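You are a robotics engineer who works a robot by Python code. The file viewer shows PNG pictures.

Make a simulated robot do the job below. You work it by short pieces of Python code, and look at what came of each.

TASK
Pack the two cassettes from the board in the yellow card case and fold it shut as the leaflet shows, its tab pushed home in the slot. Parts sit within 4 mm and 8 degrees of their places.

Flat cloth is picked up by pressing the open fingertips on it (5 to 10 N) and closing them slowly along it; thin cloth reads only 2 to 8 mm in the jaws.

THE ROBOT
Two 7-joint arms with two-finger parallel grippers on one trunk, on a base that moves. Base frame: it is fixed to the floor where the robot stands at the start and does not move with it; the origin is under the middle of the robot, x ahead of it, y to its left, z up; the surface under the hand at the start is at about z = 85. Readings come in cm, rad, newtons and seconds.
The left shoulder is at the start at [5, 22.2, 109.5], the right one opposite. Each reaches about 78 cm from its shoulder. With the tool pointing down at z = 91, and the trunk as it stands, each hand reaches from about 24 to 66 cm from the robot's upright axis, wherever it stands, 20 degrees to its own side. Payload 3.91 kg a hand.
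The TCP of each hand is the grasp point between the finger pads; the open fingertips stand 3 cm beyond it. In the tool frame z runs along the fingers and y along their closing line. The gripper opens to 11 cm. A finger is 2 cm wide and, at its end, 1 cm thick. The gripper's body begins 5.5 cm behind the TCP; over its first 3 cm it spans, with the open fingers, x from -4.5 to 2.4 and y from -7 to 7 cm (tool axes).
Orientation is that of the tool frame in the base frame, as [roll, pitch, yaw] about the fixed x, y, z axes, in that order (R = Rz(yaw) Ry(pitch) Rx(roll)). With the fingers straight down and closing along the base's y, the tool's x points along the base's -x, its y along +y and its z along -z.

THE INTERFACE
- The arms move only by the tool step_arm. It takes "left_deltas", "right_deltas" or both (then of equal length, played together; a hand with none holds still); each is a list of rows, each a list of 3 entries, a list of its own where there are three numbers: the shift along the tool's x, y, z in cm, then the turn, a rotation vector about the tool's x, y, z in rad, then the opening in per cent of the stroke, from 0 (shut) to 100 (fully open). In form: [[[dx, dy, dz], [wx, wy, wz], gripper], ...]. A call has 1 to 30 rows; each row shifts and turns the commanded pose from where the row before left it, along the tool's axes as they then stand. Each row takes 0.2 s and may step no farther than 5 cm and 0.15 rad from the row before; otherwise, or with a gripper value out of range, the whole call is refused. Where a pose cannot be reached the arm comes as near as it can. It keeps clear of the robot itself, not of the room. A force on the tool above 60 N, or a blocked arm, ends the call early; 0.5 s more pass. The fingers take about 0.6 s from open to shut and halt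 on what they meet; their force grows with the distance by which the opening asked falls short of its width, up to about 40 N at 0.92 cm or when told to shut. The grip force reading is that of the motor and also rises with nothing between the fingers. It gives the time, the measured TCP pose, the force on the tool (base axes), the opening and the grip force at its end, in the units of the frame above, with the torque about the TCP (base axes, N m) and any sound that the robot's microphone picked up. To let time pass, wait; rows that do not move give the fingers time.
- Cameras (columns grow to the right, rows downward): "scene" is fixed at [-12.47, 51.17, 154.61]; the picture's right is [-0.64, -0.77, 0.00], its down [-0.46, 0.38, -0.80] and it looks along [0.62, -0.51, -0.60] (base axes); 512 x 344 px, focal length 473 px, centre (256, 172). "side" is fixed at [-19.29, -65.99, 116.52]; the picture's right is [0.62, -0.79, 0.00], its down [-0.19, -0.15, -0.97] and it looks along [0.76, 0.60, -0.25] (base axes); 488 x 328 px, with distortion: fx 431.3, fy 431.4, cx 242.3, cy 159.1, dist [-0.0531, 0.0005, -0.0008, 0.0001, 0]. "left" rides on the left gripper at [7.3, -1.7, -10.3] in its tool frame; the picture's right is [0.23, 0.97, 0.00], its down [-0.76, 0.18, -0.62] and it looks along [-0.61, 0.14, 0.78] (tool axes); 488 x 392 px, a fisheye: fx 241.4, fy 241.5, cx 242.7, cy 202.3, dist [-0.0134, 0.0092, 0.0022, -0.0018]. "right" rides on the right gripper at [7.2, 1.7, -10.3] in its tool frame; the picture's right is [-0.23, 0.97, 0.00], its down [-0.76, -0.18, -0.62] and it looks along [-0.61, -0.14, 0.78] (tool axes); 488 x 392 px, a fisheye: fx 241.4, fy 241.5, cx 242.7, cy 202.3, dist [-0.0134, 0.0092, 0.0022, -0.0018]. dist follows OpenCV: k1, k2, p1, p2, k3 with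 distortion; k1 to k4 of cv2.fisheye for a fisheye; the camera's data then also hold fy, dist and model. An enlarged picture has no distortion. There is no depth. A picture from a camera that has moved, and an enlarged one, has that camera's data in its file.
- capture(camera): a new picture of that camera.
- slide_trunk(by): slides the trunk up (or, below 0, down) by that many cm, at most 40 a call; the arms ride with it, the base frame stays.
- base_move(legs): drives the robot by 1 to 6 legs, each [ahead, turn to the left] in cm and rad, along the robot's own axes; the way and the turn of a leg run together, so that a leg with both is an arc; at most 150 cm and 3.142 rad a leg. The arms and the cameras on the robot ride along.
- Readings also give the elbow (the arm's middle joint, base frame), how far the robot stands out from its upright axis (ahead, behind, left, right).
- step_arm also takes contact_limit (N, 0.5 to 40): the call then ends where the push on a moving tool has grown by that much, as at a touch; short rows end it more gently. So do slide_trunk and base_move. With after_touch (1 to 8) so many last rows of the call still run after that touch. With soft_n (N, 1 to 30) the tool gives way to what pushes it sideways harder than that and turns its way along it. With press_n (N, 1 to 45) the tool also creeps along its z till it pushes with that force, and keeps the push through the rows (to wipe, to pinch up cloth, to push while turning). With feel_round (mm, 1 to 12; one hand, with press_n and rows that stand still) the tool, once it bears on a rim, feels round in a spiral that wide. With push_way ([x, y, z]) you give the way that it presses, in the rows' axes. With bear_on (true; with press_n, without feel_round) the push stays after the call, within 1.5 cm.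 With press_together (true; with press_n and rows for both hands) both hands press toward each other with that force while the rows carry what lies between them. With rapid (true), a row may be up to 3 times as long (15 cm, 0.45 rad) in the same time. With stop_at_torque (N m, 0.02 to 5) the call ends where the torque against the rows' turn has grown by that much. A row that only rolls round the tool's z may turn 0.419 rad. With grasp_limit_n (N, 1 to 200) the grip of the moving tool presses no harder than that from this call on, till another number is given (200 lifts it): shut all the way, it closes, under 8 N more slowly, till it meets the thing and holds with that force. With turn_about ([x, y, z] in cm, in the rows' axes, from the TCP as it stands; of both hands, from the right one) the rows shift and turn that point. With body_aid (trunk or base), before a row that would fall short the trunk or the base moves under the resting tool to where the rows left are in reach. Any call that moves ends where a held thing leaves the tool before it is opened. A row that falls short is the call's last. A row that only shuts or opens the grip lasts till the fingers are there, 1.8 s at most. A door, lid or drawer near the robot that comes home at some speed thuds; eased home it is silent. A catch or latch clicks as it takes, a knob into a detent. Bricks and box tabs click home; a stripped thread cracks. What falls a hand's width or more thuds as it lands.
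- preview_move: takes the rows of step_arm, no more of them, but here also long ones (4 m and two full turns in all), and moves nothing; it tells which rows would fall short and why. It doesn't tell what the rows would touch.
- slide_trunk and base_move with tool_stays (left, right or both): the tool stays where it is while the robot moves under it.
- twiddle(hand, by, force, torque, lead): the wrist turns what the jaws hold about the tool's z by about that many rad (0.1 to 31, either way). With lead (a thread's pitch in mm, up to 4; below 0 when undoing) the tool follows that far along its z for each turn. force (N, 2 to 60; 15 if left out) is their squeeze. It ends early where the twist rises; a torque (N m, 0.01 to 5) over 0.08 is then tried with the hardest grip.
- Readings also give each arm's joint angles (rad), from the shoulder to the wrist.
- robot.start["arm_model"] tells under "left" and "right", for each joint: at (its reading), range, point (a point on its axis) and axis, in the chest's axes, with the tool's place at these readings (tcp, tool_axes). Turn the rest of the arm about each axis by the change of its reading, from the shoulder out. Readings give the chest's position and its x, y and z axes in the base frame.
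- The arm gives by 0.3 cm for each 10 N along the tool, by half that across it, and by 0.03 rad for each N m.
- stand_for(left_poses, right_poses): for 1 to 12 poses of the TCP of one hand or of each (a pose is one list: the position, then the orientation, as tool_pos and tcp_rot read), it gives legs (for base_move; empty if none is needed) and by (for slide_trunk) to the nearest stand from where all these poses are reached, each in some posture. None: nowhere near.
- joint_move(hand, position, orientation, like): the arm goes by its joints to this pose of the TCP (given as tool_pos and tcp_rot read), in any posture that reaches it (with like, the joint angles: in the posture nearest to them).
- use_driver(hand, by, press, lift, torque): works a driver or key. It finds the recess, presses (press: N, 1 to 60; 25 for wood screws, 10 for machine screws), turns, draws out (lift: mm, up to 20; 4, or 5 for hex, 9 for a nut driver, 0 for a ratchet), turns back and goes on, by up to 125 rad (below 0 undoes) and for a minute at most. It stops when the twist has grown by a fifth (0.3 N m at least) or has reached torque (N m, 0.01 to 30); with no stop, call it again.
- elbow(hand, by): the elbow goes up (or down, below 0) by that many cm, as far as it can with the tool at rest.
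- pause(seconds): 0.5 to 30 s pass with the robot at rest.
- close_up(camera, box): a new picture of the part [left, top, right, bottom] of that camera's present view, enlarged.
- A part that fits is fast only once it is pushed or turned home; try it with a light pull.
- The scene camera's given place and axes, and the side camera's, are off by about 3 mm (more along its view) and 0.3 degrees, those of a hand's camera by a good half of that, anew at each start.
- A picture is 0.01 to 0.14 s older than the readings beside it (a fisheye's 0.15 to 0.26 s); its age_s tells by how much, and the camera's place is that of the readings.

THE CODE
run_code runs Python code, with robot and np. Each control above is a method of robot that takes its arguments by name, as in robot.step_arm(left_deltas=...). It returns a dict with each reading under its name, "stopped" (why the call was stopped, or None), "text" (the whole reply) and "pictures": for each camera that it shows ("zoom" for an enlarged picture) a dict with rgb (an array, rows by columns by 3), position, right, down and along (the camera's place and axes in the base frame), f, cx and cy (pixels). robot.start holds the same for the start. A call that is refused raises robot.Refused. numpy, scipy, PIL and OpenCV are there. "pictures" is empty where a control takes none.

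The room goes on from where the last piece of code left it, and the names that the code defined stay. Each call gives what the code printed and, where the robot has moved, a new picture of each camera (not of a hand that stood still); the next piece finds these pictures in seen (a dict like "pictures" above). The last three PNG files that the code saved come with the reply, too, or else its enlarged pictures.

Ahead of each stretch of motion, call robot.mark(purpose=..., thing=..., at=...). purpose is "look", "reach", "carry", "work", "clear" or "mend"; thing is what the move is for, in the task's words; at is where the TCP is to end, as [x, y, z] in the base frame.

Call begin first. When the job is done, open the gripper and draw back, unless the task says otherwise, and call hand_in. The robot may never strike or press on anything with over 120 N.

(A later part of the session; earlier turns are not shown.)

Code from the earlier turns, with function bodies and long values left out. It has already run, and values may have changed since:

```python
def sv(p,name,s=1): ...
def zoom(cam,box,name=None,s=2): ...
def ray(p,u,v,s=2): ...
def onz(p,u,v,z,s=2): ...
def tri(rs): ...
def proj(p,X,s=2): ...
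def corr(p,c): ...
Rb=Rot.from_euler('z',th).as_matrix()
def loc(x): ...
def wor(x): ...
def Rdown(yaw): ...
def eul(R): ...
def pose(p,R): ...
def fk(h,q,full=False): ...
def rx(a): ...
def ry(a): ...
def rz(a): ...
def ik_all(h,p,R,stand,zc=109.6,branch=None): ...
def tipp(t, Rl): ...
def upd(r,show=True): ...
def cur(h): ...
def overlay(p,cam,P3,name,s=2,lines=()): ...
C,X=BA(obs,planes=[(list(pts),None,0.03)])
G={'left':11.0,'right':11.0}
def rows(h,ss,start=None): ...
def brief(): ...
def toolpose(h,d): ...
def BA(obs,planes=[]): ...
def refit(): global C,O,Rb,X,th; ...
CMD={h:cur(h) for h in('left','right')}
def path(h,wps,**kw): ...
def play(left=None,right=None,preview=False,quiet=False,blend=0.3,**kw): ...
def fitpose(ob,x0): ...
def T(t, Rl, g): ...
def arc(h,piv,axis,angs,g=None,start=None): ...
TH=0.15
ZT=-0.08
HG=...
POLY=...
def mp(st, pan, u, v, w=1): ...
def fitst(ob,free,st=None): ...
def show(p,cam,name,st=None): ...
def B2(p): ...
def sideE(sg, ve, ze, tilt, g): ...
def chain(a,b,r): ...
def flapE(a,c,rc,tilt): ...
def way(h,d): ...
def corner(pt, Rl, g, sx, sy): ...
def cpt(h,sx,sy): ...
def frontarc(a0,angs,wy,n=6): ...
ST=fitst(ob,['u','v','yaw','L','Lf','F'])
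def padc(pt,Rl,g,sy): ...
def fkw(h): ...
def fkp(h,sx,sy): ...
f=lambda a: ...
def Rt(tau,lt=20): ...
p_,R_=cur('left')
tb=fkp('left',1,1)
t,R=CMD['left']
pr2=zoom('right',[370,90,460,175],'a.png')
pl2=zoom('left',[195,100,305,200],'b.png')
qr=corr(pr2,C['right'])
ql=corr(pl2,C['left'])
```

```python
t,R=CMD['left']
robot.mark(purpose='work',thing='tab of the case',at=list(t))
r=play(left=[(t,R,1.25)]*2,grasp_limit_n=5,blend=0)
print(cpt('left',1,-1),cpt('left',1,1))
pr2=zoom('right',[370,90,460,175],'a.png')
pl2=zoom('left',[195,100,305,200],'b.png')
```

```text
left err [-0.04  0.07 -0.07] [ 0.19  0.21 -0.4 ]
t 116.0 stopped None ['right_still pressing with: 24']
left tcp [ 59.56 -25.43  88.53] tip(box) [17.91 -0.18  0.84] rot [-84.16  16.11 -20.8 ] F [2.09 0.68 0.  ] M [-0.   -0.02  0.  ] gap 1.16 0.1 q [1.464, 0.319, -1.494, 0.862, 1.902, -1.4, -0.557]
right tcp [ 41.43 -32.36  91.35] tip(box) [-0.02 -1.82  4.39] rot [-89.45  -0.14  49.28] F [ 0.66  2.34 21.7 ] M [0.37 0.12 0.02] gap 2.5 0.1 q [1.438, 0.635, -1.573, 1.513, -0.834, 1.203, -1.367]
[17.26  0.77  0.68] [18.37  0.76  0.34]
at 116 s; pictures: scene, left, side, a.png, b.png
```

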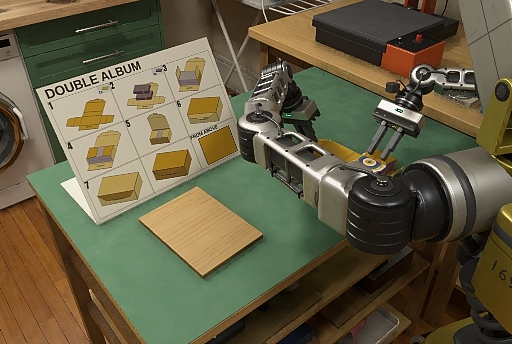

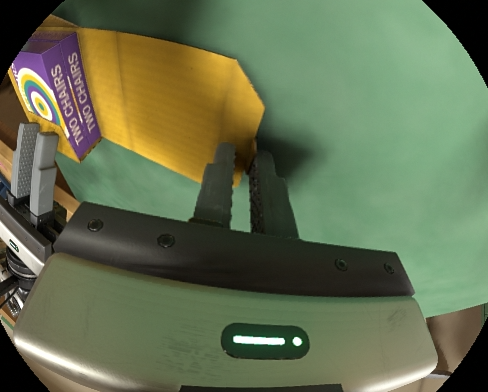

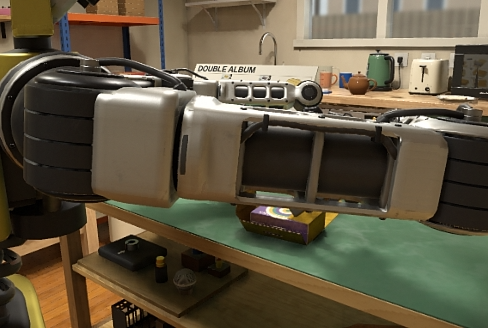

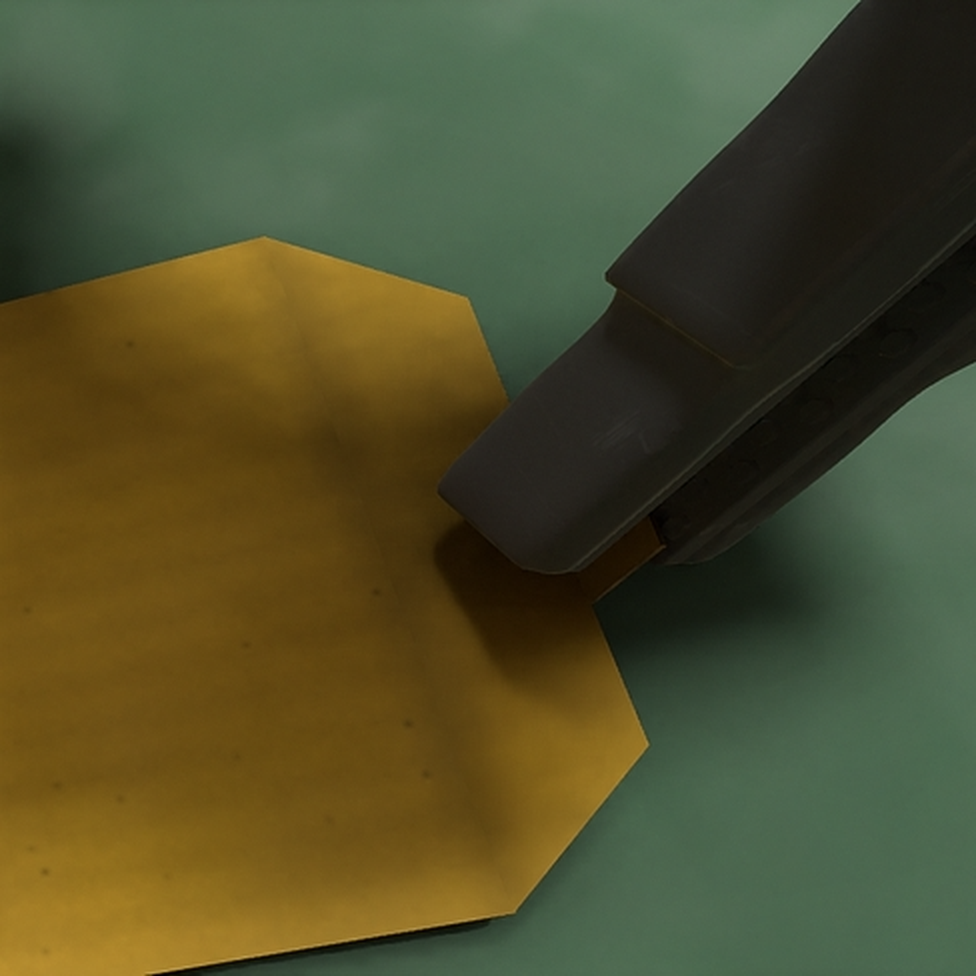

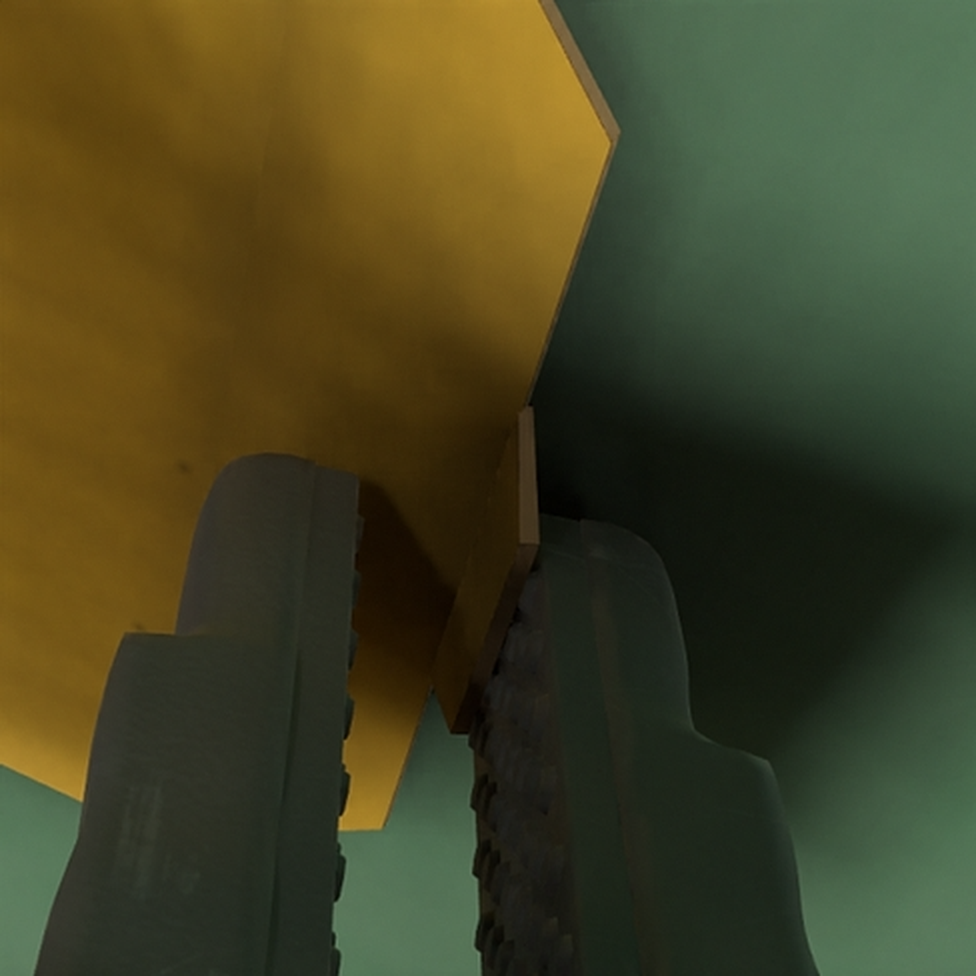

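```python
qr=corr(pr2,C['right']); ql=corr(pl2,C['left'])
for n_,a,b in [('lipL',(468,297),(610,143)),('lipR',(649,744),(382,829)),('tabR',(662,545),(451,732)),('tabR0',(593,601),(432,688))]:
    x,e=tri([ray(qr,*a),ray(ql,*b)]); print(n_,loc(x),e)
print(cpt('left',1,-1),cpt('left',1,1))
```

```text
lipL [18.08  4.    0.59] [0.01, 0.01]
lipR [18.14 -3.38  0.47] [0.02, 0.02]
tabR [18.5  -0.8   1.26] [0.02, 0.02]
tabR0 [18.14 -1.18  0.56] [0.02, 0.02]
[17.26  0.77  0.68] [18.37  0.76  0.34]
at 116 s; pictures: none, as the robot has not moved
```

```python
G['left']=1.25
def cmdpt(h,sx,sy,g=None):
    p,R=CMD[h]; return loc(p+R@[sx,sy*(G[h] if g is None else g)/2,3])
c0=cmdpt('left',1,1); print(c0)
ss=[corner(c0+[du,0,dz],Rt(tau),1.25,1,1) for du,dz,tau in[(0,-0.03,14),(-0.01,-0.09,10),(-0.03,-0.15,6),(-0.05,-0.19,3),(-0.06,-0.2,2),(-0.06,-0.2,2),(-0.06,-0.2,2)]]
r=play(left=ss,blend=0); print(cpt('left',1,-1),cpt('left',1,1))
pl1=zoom('left',[195,100,305,200],'c.png')
ss=[corner(c0+[du,0,dz],Rt(2),1.25,1,1) for du,dz in[(0.3,-0.18),(0.7,-0.05),(0.8,0.15),(0.8,0.15),(0.8,0.15)]]
r=play(left=ss,blend=0); print(cpt('left',1,-1),cpt('left',1,1))
pr2=zoom('right',[370,90,460,175],'a.png')
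pl2=zoom('left',[195,100,305,200],'b.png')
```

```text
[18.46  0.68  0.39]
left err [-0.09  0.05 -0.05] [ 0.07  0.3  -0.34]
t 118.2 stopped None ['right_still pressing with: 24']
left tcp [ 58.63 -25.56  88.33] tip(box) [17.69 -0.2   0.51] rot [-89.53   2.27 -19.9 ] F [0.05 0.5  1.2 ] M [0.02 0.03 0.  ] gap 1.17 0.8 q [1.499, 0.435, -1.571, 1.215, 1.677, -1.206, -0.353]
right tcp [ 41.43 -32.37  91.35] tip(box) [-0.02 -1.83  4.39] rot [-89.45  -0.14  49.28] F [ 0.55  0.44 23.3 ] M [0.41 0.16 0.  ] gap 2.5 0.0 q [1.438, 0.635, -1.573, 1.513, -0.834, 1.203, -1.367]
[17.09  0.74  0.19] [18.26  0.73  0.15]
left err [-0.03  0.07 -0.08] [ 0.07  0.3  -0.34]
t 119.4 stopped None ['right_still pressing with: 24']
left tcp [ 59.54 -25.44  88.65] tip(box) [18.6  -0.18  0.83] rot [-89.53   2.27 -19.9 ] F [-0.3   0.03 -0.1 ] M [-0.   -0.02  0.01] gap 1.17 0.0 q [1.501, 0.421, -1.56, 1.166, 1.688, -1.22, -0.389]
right tcp [ 41.42 -32.38  91.35] tip(box) [-0.03 -1.84  4.39] rot [-89.45  -0.14  49.28] F [ 0.17 -0.32 23.2 ] M [0.39 0.12 0.02] gap 2.5 0.0 q [1.438, 0.635, -1.573, 1.513, -0.834, 1.203, -1.367]
[18.01  0.76  0.51] [19.18  0.76  0.47]
at 119 s; pictures: scene, left, side, c.png, a.png, b.png
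```

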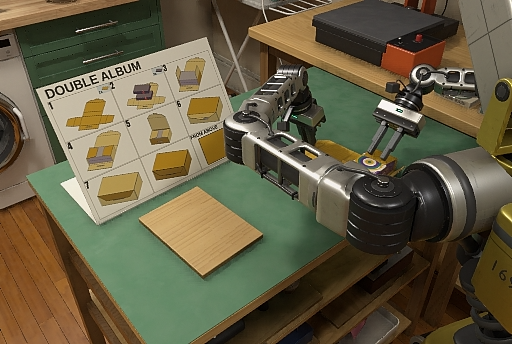

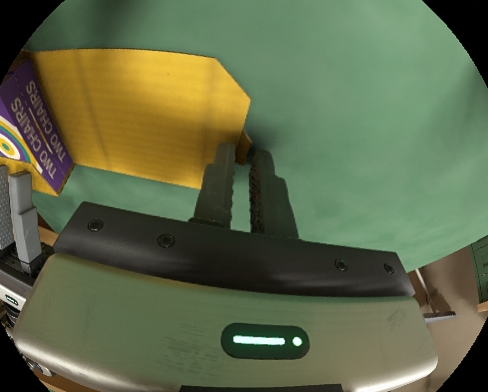

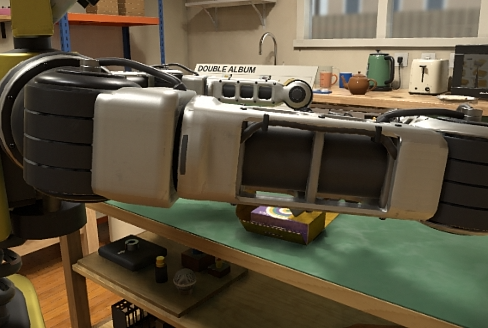

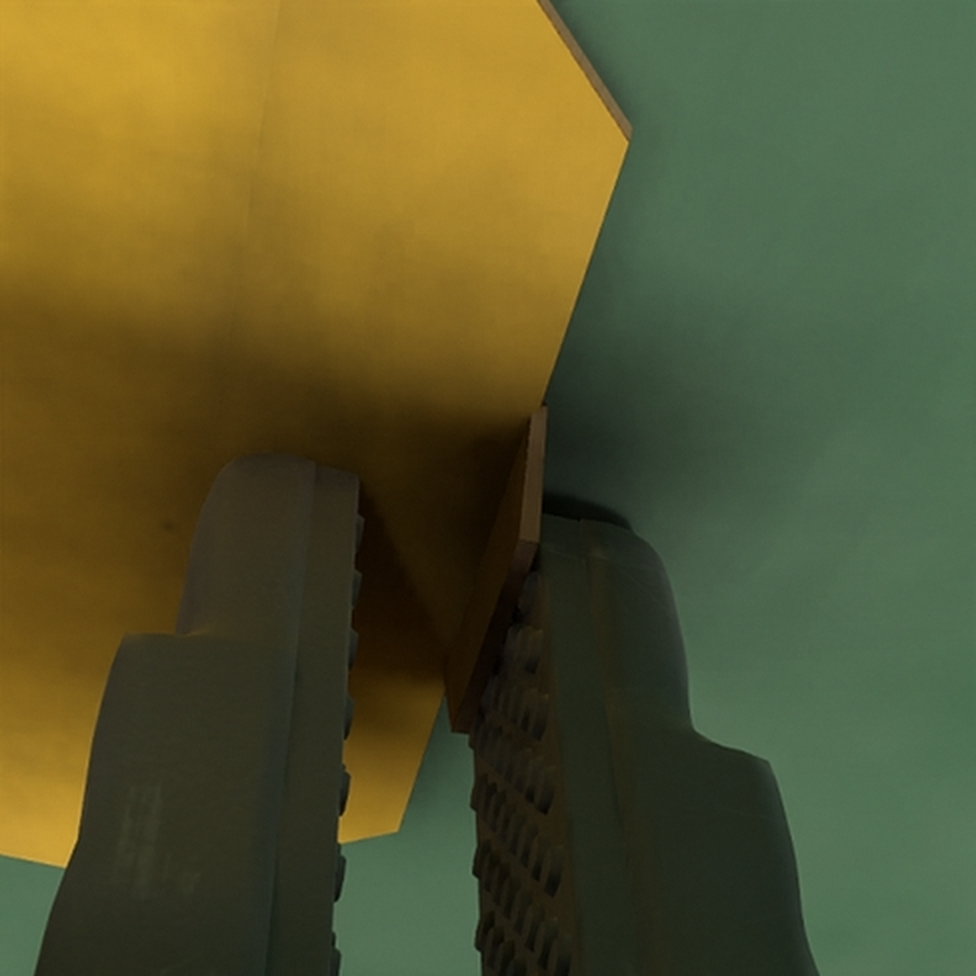

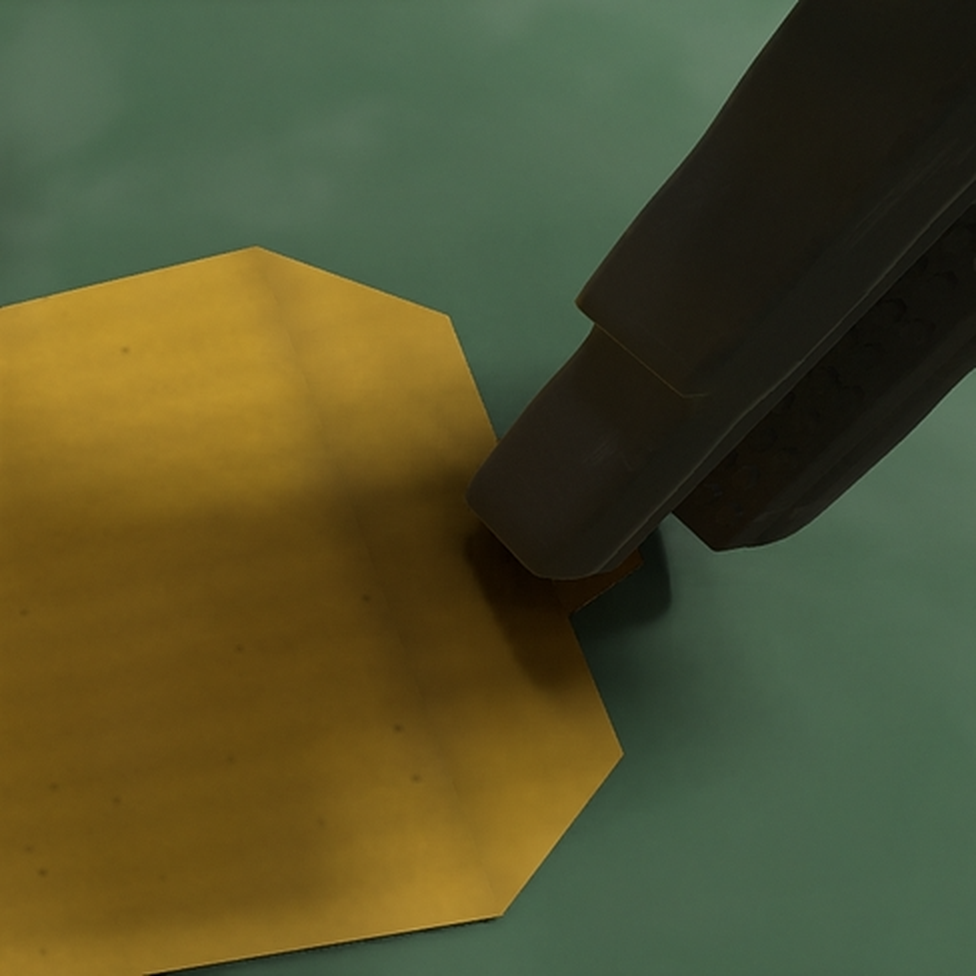

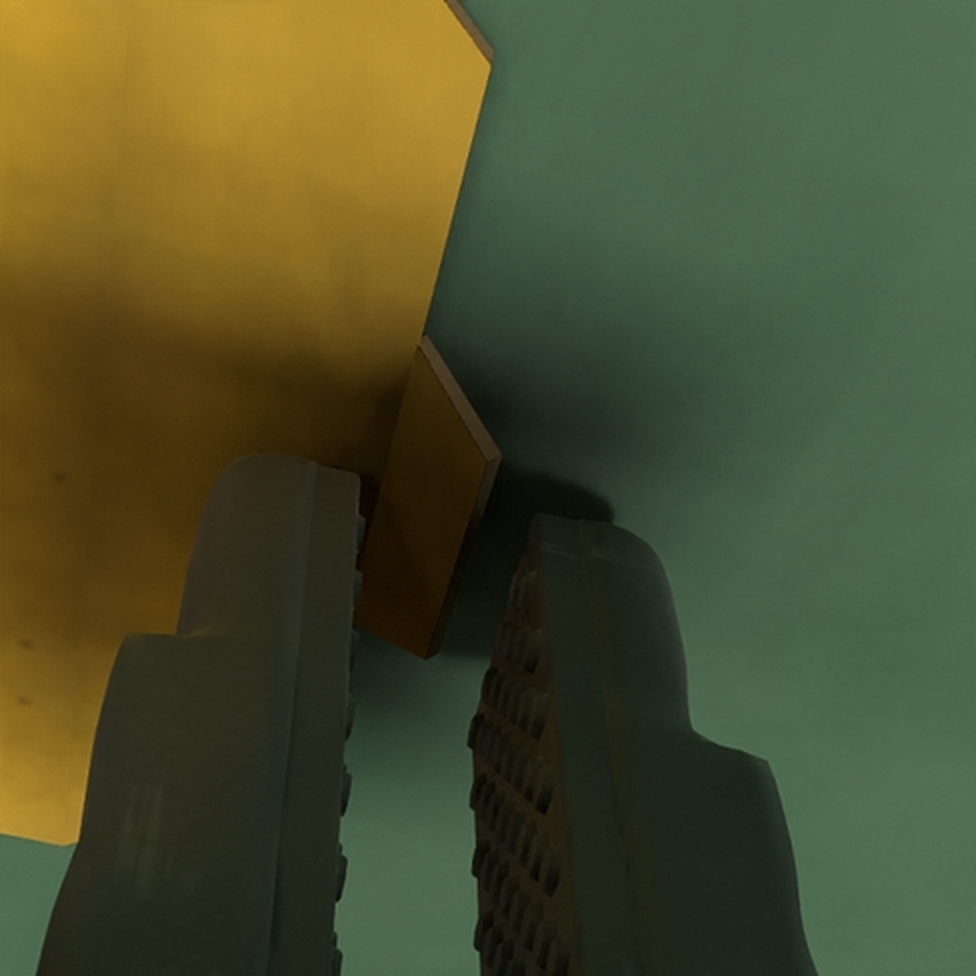

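```python
qr=corr(pr2,C['right']); ql=corr(pl2,C['left'])
for n_,a,b in [('lipL',(449,316),(490,67)),('tabR',(639,566),(425,658))]:
    x,e=tri([ray(qr,*a),ray(ql,*b)]); print(n_,loc(x),e)
ob=[(ql,('lip',18.2,3.73),(490,67)),(ql,('lip',18.2,1.5),(418,344)),(ql,('tab',19.1,1.07),(488,463)),(ql,('tab',19.1,-1.07),(425,658)),(ql,('lid',16.02,-5.69),(66,845)),(ql,('tab',19.1,1.07,-1),(501,457))]
ST['tab']=50; s1=fitst(ob,['u','v','yaw','z','tab']); print(mp(s1,'lip',18.2,0.5),mp(s1,'tab',19.1,0.5,-1),cpt('left',1,1))
q1=corr(pl1,C['left'])
ob=[(q1,('lip',18.2,3.73),(629,143)),(q1,('tab',19.1,1.07),(520,541)),(q1,('tab',19.1,-1.07),(451,731)),(q1,('lip',18.2,-3.73),(398,832)),(q1,('tab',19.1,1.07,-1),(539,543))]
s2=fitst(ob,['u','v','yaw','z','tab'])
```

```text
lipL [18.12  4.01  0.15] [0.0, 0.0]
tabR [18.81 -0.82  0.59] [0.01, 0.01]
{'u': -0.03, 'v': -0.03, 'yaw': 0.53, 'z': -0.17, 'tab': 39.31} res [ 1. -0.  1.  1. -2.  1.  1. -3. -0.  2. -1. -1.]
[18.17  0.63 -0.1 ] [18.91  0.64  0.34] [19.18  0.76  0.47]
{'u': -0.17, 'v': -0.05, 'yaw': 0.54, 'z': -0.03, 'tab': 82.89} res [ 0. -1. -2.  1.  2. -3. -1.  1.  0.  2.]
at 119 s; pictures: none, as the robot has not moved
```

```python
off=cmdpt('left',1,1,1.17)-cpt('left',1,1); print(off)
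def cp_(u,z): return corner(np.array([u,0.76,z])+off*0.7+[0.04,0,0],Rt(2),1.25,1,1)
ss=[cp_(*a) for a in[(19.1,0.27),(18.85,0.25),(18.7,0.36),(18.5,0.48),(18.2,0.55),(17.98,0.56),(17.8,0.5),(17.73,0.45),(17.73,0.45),(17.73,0.45)]]
r=play(left=ss,blend=0); print(cpt('left',1,1))
pr2=zoom('right',[370,90,460,175],'a.png')
pl2=zoom('left',[195,100,305,200],'b.png')
```

```text
[ 0.04 -0.07  0.08]
left err [0.27 0.18 0.01] [ 0.09 -0.34 -0.22]
t 121.5 stopped None ['right_still pressing with: 24']
left tcp [ 58.37 -25.43  88.7 ] tip(box) [17.48 -0.05  0.88] rot [-89.64   1.62 -19.95] F [7.05 0.04 0.1 ] M [-0.02 -0.21  0.03] gap 1.26 3.1 q [1.503, 0.447, -1.566, 1.246, 1.66, -1.208, -0.326]
right tcp [ 41.44 -32.36  91.35] tip(box) [-0.01 -1.82  4.39] rot [-89.45  -0.03  49.28] F [-0.17  0.32 23.2 ] M [0.41 0.18 0.04] gap 2.5 0.0 q [1.438, 0.635, -1.571, 1.515, -0.833, 1.203, -1.367]
[18.1   0.89  0.52]
at 122 s; pictures: scene, left, side, a.png, b.png
```

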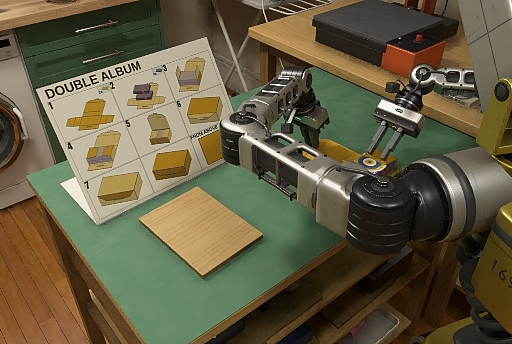

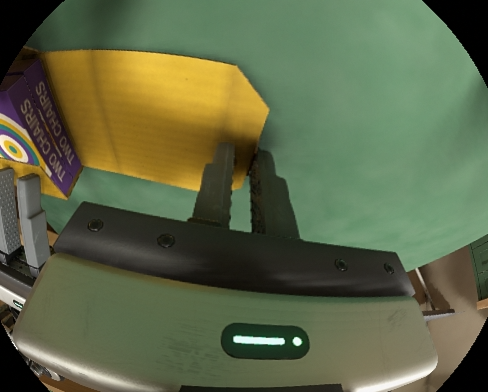

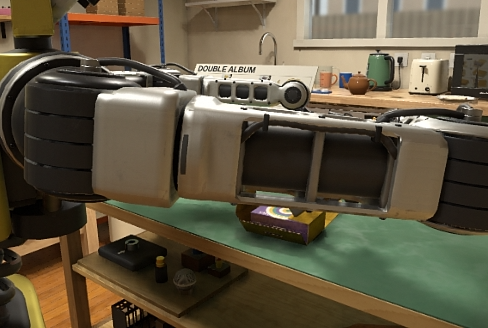

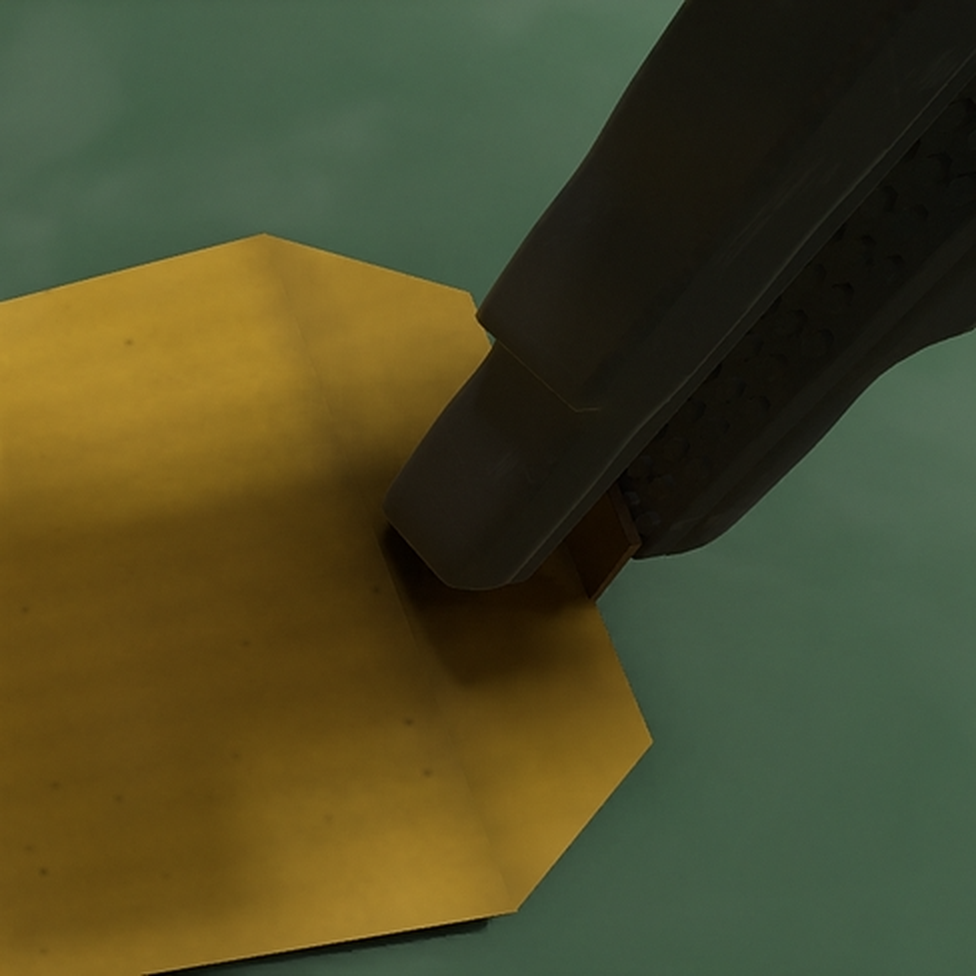

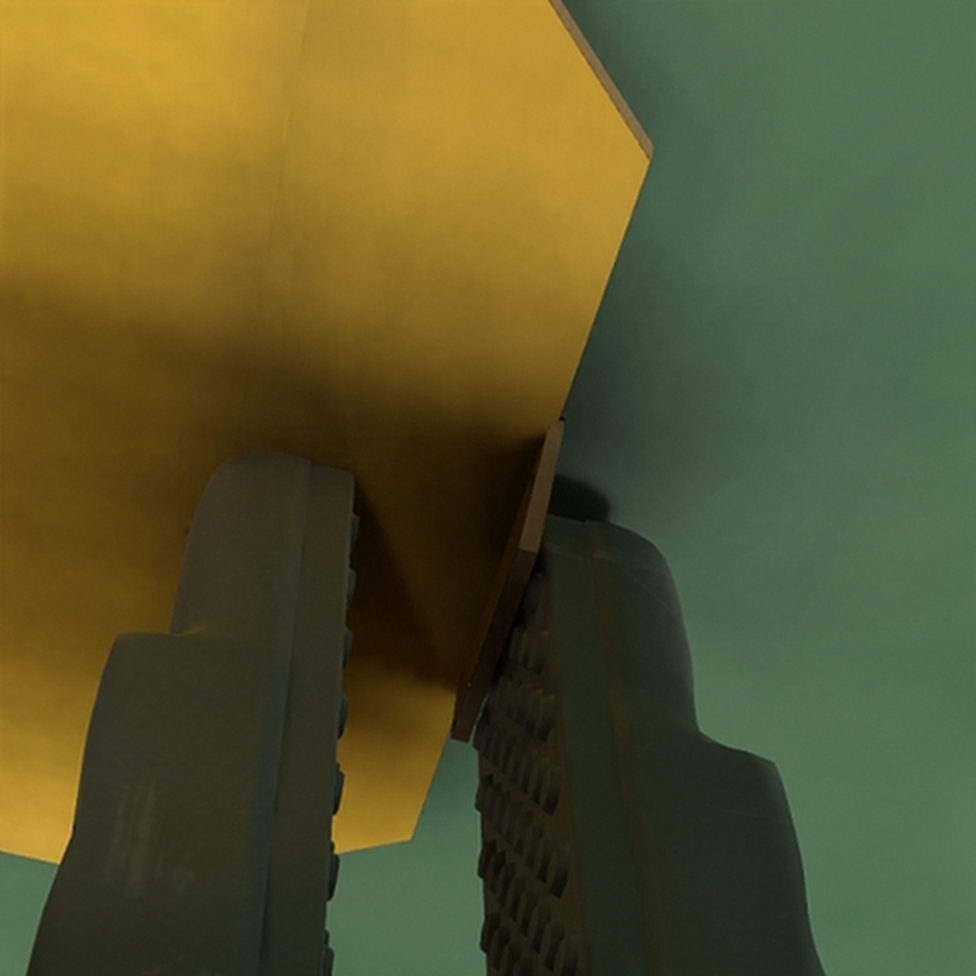

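```python
ps=zoom('scene',[270,120,430,228],'a.png',2)
pr=zoom('right',[340,70,488,200],'b.png',2)
pl=zoom('left',[160,70,340,230],'c.png',2)
brief()
print(HG); print(POLY); print(TH,ZT)
```

```text
left tcp [ 58.37 -25.43  88.7 ] tip(box) [17.48 -0.05  0.88] rot [-89.64   1.62 -19.95] F [7.05 0.04 0.1 ] M [-0.02 -0.21  0.03] gap 1.26 3.1 q [1.503, 0.447, -1.566, 1.246, 1.66, -1.208, -0.326]
right tcp [ 41.44 -32.36  91.35] tip(box) [-0.01 -1.82  4.39] rot [-89.45  -0.03  49.28] F [-0.17  0.32 23.2 ] M [0.41 0.18 0.04] gap 2.5 0.0 q [1.438, 0.635, -1.571, 1.515, -0.833, 1.203, -1.367]
{'L': (None, [0, 5.75], [1, 0]), 'Lf': ('L', [0, 9.4], [1, 0]), 'R': (None, [0, -5.75], [-1, 0]), 'Rf': ('R', [0, -9.4], [-1, 0]), 'F': (None, [-3.9, 0], [0, 1]), 'B': (None, [3.9, 0], [0, -1]), 'lid': ('B', [7.9, 0], [0, -1]), 'lip': ('lid', [16.02, 0], [0, -1]), 'tab': ('lip', [18.2, 0], [0, -1])}
{'base': [(-3.9, 5.75), (3.9, 5.75), (3.9, -5.75), (-3.9, -5.75)], 'L': [(-3.8, 5.75), (-3.8, 9.4), (3.8, 9.4), (3.8, 5.75)], 'Lf': [(-3.8, 9.4), (-2.92, 13.51), (2.92, 13.51), (3.8, 9.4)], 'F': [(-3.9, 5.69), (-7.69, 5.69), (-7.69, -5.69), (-3.9, -5.69)], 'B': [(3.9, 5.69), (7.9, 5.69), (7.9, -5.69), (3.9, -5.69)], 'lid': [(7.9, 5.69), (16.02, 5.69), (16.02, -5.69), (7.9, -5.69)], 'lip': [(16.02, 5.69), (18.2, 3.73), (18.2, -3.73), (16.02, -5.69)], 'tab': [(18.2, 1.5), (19.1, 1.07), (19.1, -1.07), (18.2, -1.5)], 'R': [(-3.8, -5.75), (-3.8, -9.4), (3.8, -9.4), (3.8, -5.75)], 'Rf': [(-3.8, -9.4), (-2.92, -13.51), (2.92, -13.51), (3.8, -9.4)]}
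0.15 -0.08
at 122 s; pictures: a.png, b.png, c.png
```

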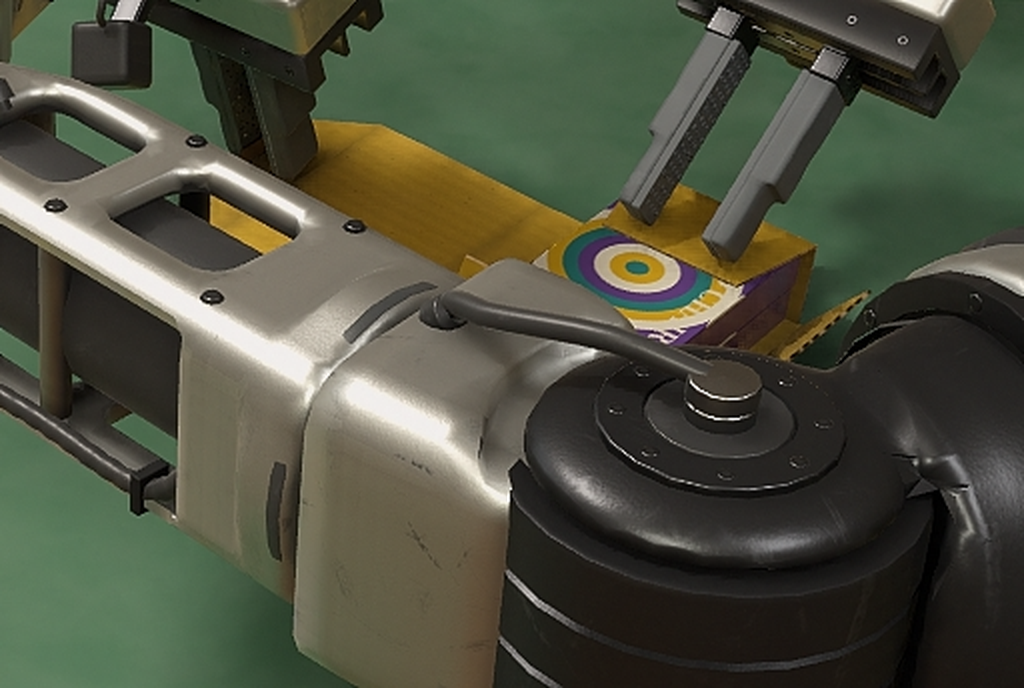

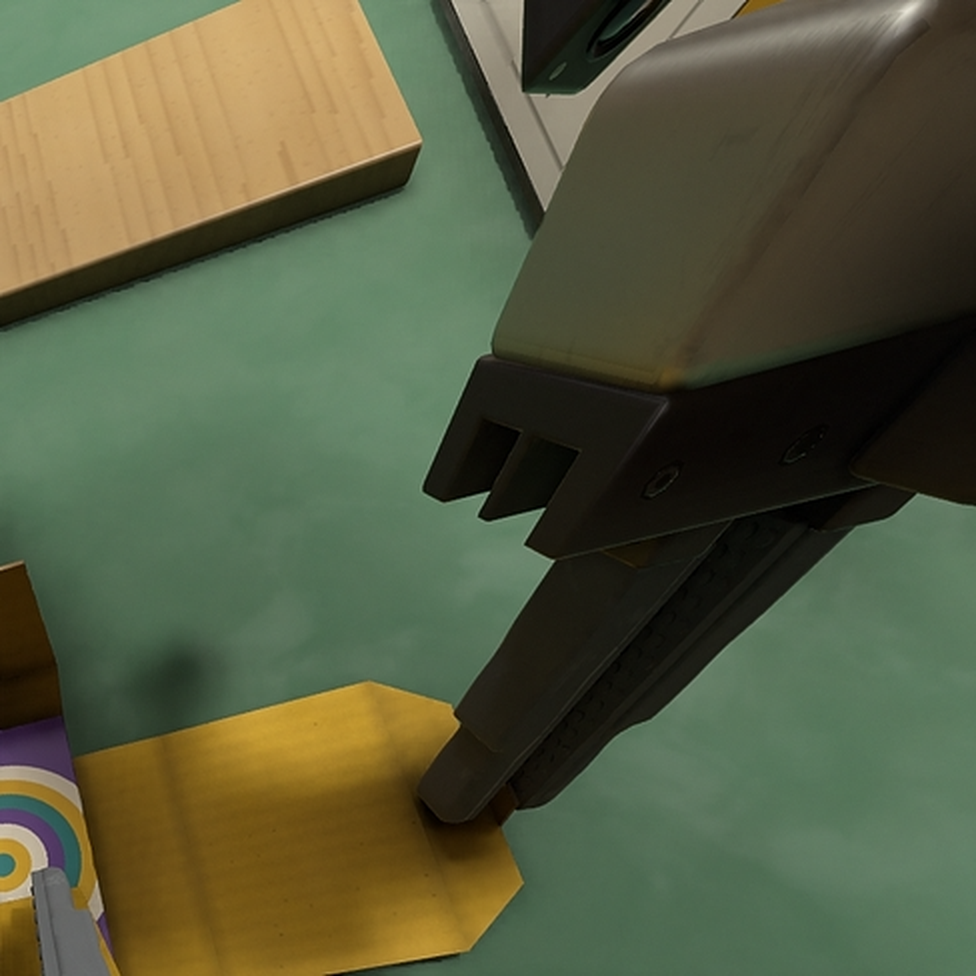

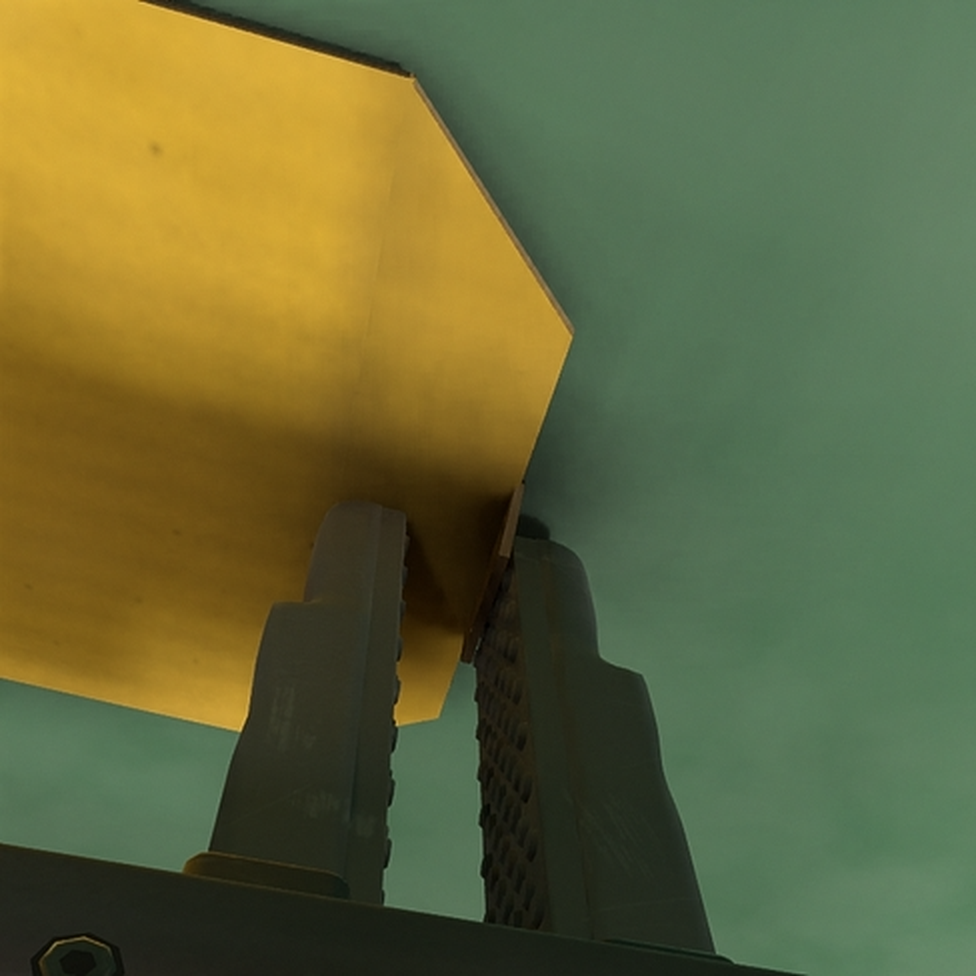

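```python
print(off, cmdpt('left',1,1), cpt('left',1,1), fkp('left',1,1))
w=cp_(19.0,0.30)
robot.mark(purpose='mend',thing='tab of the card case',at=[float(v) for v in w[0]])
ss=path('left',[w],n=5); ss+=ss[-1:]*2
r=play(left=ss)
print(cmdpt('left',1,1), cpt('left',1,1), fkp('left',1,1))
pr=zoom('right',[400,150,440,190],'b.png',2)
pl=zoom('left',[215,125,295,205],'c.png',2)
```

```text
[ 0.04 -0.07  0.08] [17.8   0.71  0.5 ] [18.1   0.89  0.52] [18.07  0.88  0.33]
left err [-0.04 -0.02 -0.05] [ 0.08  0.2  -0.35]
t 123.0 stopped None ['right_still pressing with: 24']
left tcp [ 59.34 -25.53  88.49] tip(box) [18.4  -0.25  0.67] rot [-89.59   2.18 -19.9 ] F [-0.11 -0.09 -0.3 ] M [ 0.03 -0.03  0.01] gap 1.18 0.0 q [1.494, 0.424, -1.553, 1.178, 1.677, -1.222, -0.379]
right tcp [ 41.43 -32.38  91.35] tip(box) [-0.02 -1.84  4.39] rot [-89.45  -0.14  49.28] F [-0.26  0.43 23.2 ] M [ 0.35  0.15 -0.03] gap 2.5 0.0 q [1.438, 0.635, -1.573, 1.513, -0.834, 1.203, -1.367]
[19.06  0.7   0.34] [18.98  0.69  0.31] [18.9   0.7   0.16]
at 123 s; pictures: scene, left, side, b.png, c.png
```

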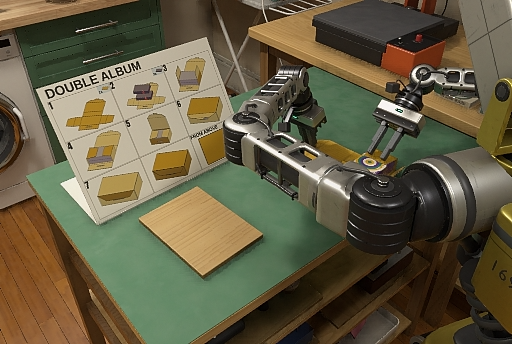

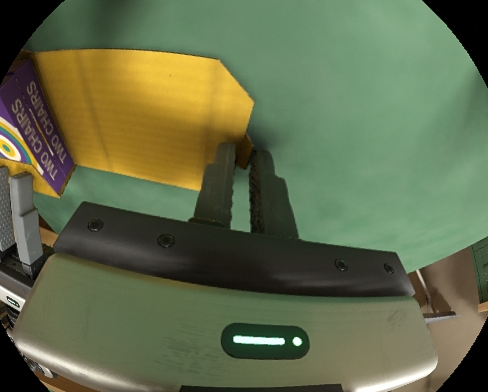

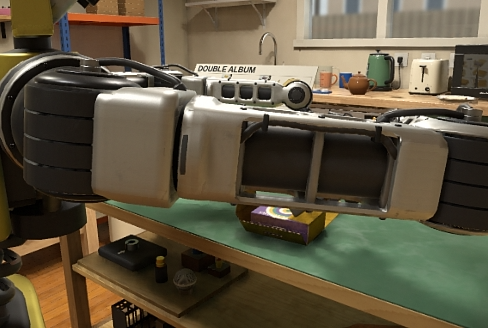

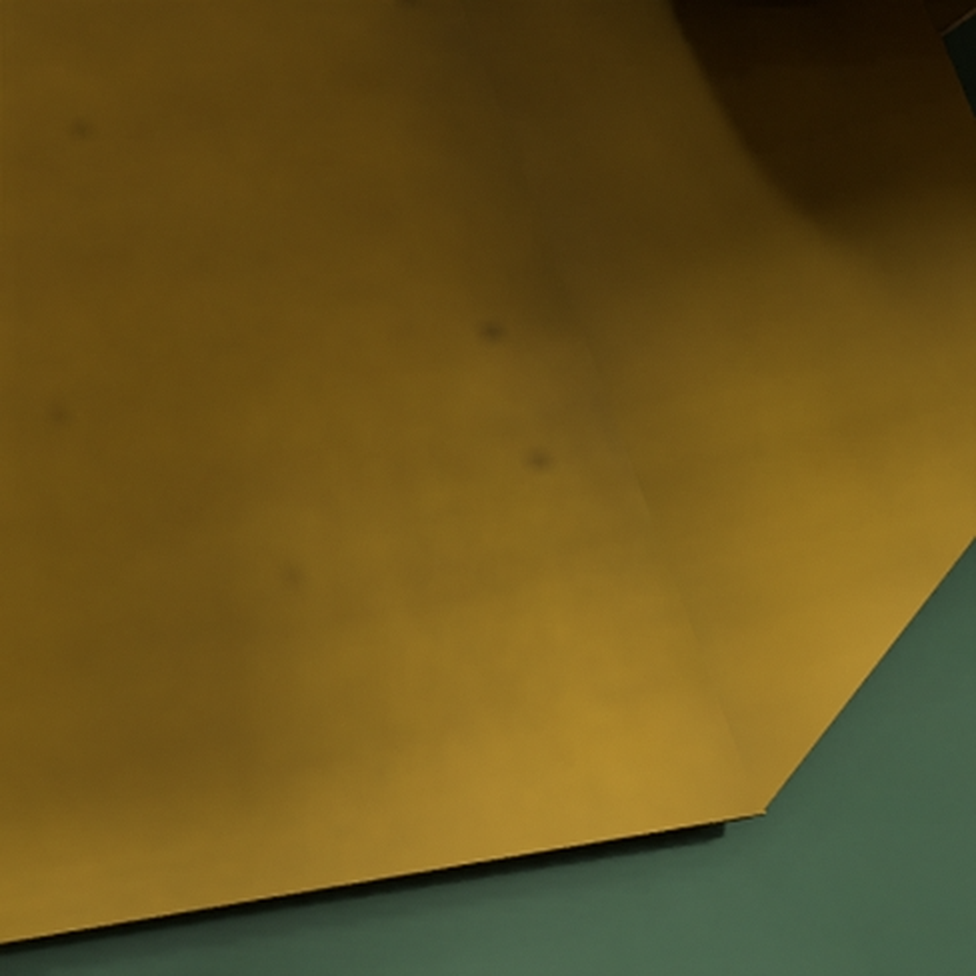

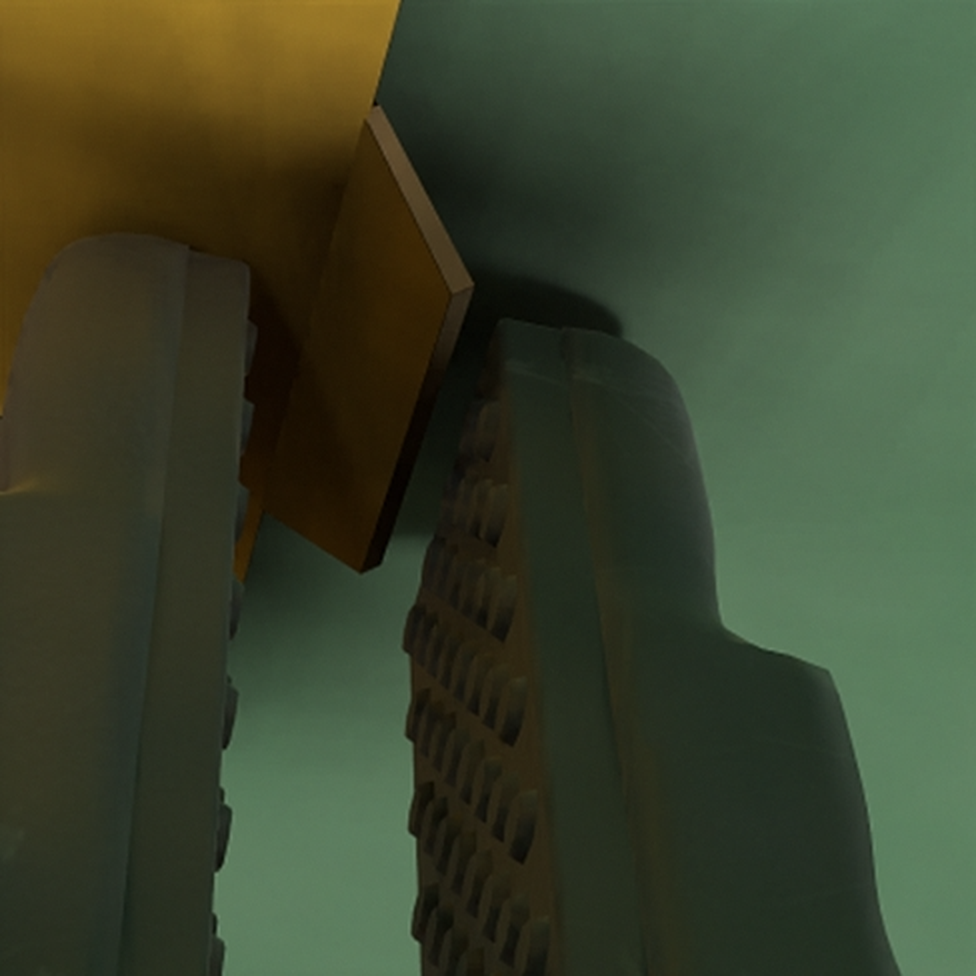

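```python
q=corr(pl,C['left'])
ob=[(q,('tab',19.1,1.07,1),(452,293)),(q,('tab',19.1,1.07,-1),(474,285)),(q,('tab',19.1,-1.07,1),(361,573)),(q,('tab',18.2,1.5,-1),(379,106)),(q,('tab',18.2,-1.5,1),(263,512))]
st=fitst(ob,['u','v','tab','B'])
st=fitst(ob,['u','v','tab'])
pr=zoom('right',[395,150,445,200],'b.png',2)
qr=corr(pr,C['right'])
print(proj(q,wor(cpt('left',1,1))),proj(qr,wor(cpt('left',1,1))),proj(qr,wor(mp(st,'tab',19.1,-1.07,1))))
print(pr['f'],pr['cx'],pr['cy'])
```

```text
{'u': -0.19, 'v': 0.19, 'tab': 45.5, 'B': -0.0} res [  1.   5.   2.   3.  -0.  -4.   6.  -1. -12.  -5.]
{'u': -0.19, 'v': 0.19, 'tab': 45.5} res [  1.   5.   2.   3.  -0.  -4.   6.  -1. -12.  -5.]
[[504.89 345.59]] [[ 883.29 -186.82]] [[950.85 -12.81]]
1184.1 -869.7 425.6
at 123 s; pictures: b.png
```

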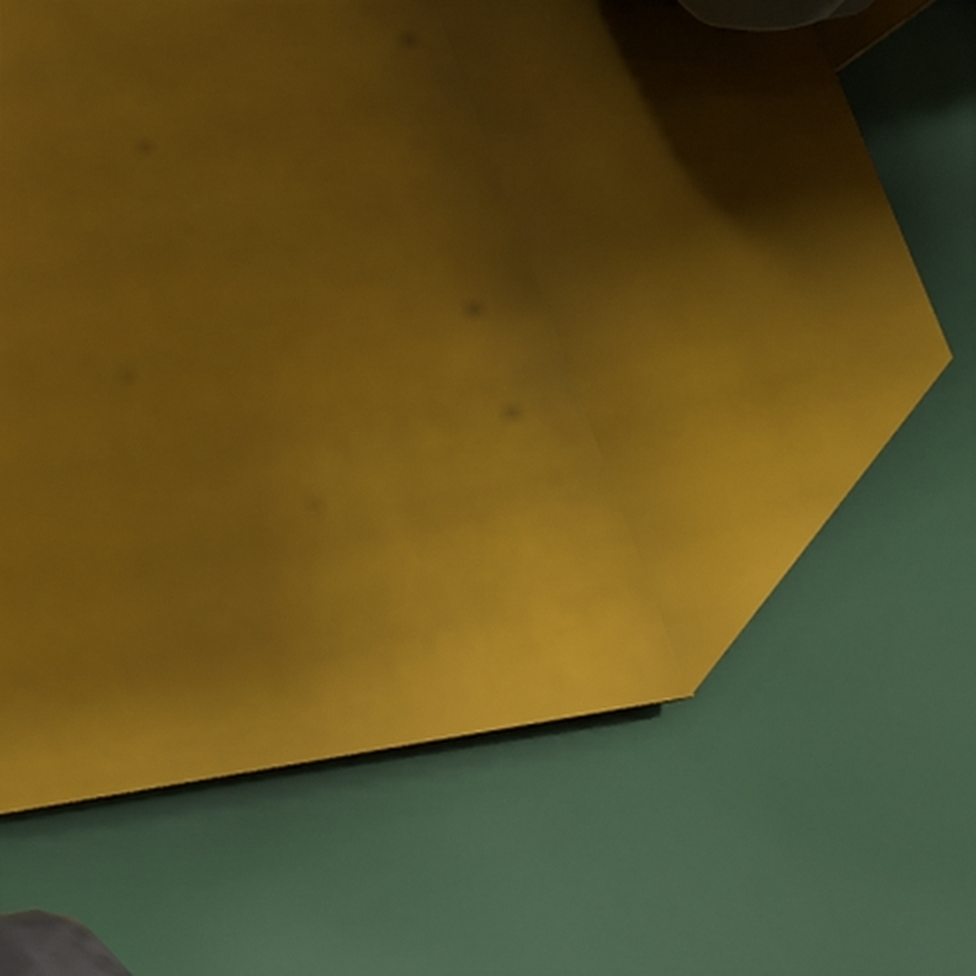

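```python
w=[cp_(18.75,0.37),cp_(17.55,0.37)]
robot.mark(purpose='work',thing='tab of the card case',at=[float(v) for v in w[-1][0]])
ss=path('left',w,n=8); ss+=ss[-1:]*2
r=play(left=ss,contact_limit=6)
print(cmdpt('left',1,1), cpt('left',1,1), fkp('left',1,1))
pr=zoom('right',[400,130,440,170],'b.png',2)
pl=zoom('left',[215,125,295,205],'c.png',2)
```

```text
left err [ 0.5   0.03 -0.04] [ 0.04 -0.4   0.03]
t 125.1 stopped stopped in row 8 (left hand): the force on the tool changed by as much as was asked; the commanded pose now lies on the row's line, as far along as the tool got ['right_still pressing with: 24', "stopped in row 8 (left hand): the force on the tool changed by as much as was asked; the commanded pose now lies on the row's line, as far along as the tool got"]
left tcp [ 58.43 -25.57  88.57] tip(box) [17.53 -0.2   0.75] rot [-89.42   1.49 -20.01] F [ 2.08 -0.32 -0.2 ] M [ 0.03 -0.03 -0.03] gap 1.19 0.9 q [1.525, 0.443, -1.597, 1.239, 1.688, -1.19, -0.332]
right tcp [ 41.43 -32.37  91.35] tip(box) [-0.02 -1.83  4.39] rot [-89.45  -0.14  49.28] F [-0.54  0.56 23.1 ] M [0.38 0.16 0.03] gap 2.5 0.2 q [1.443, 0.637, -1.571, 1.515, -0.833, 1.204, -1.363]
[18.14  0.74  0.39] [18.11  0.74  0.39] [18.14  0.7   0.55]
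at 125 s; pictures: scene, left, side, b.png, c.png
```

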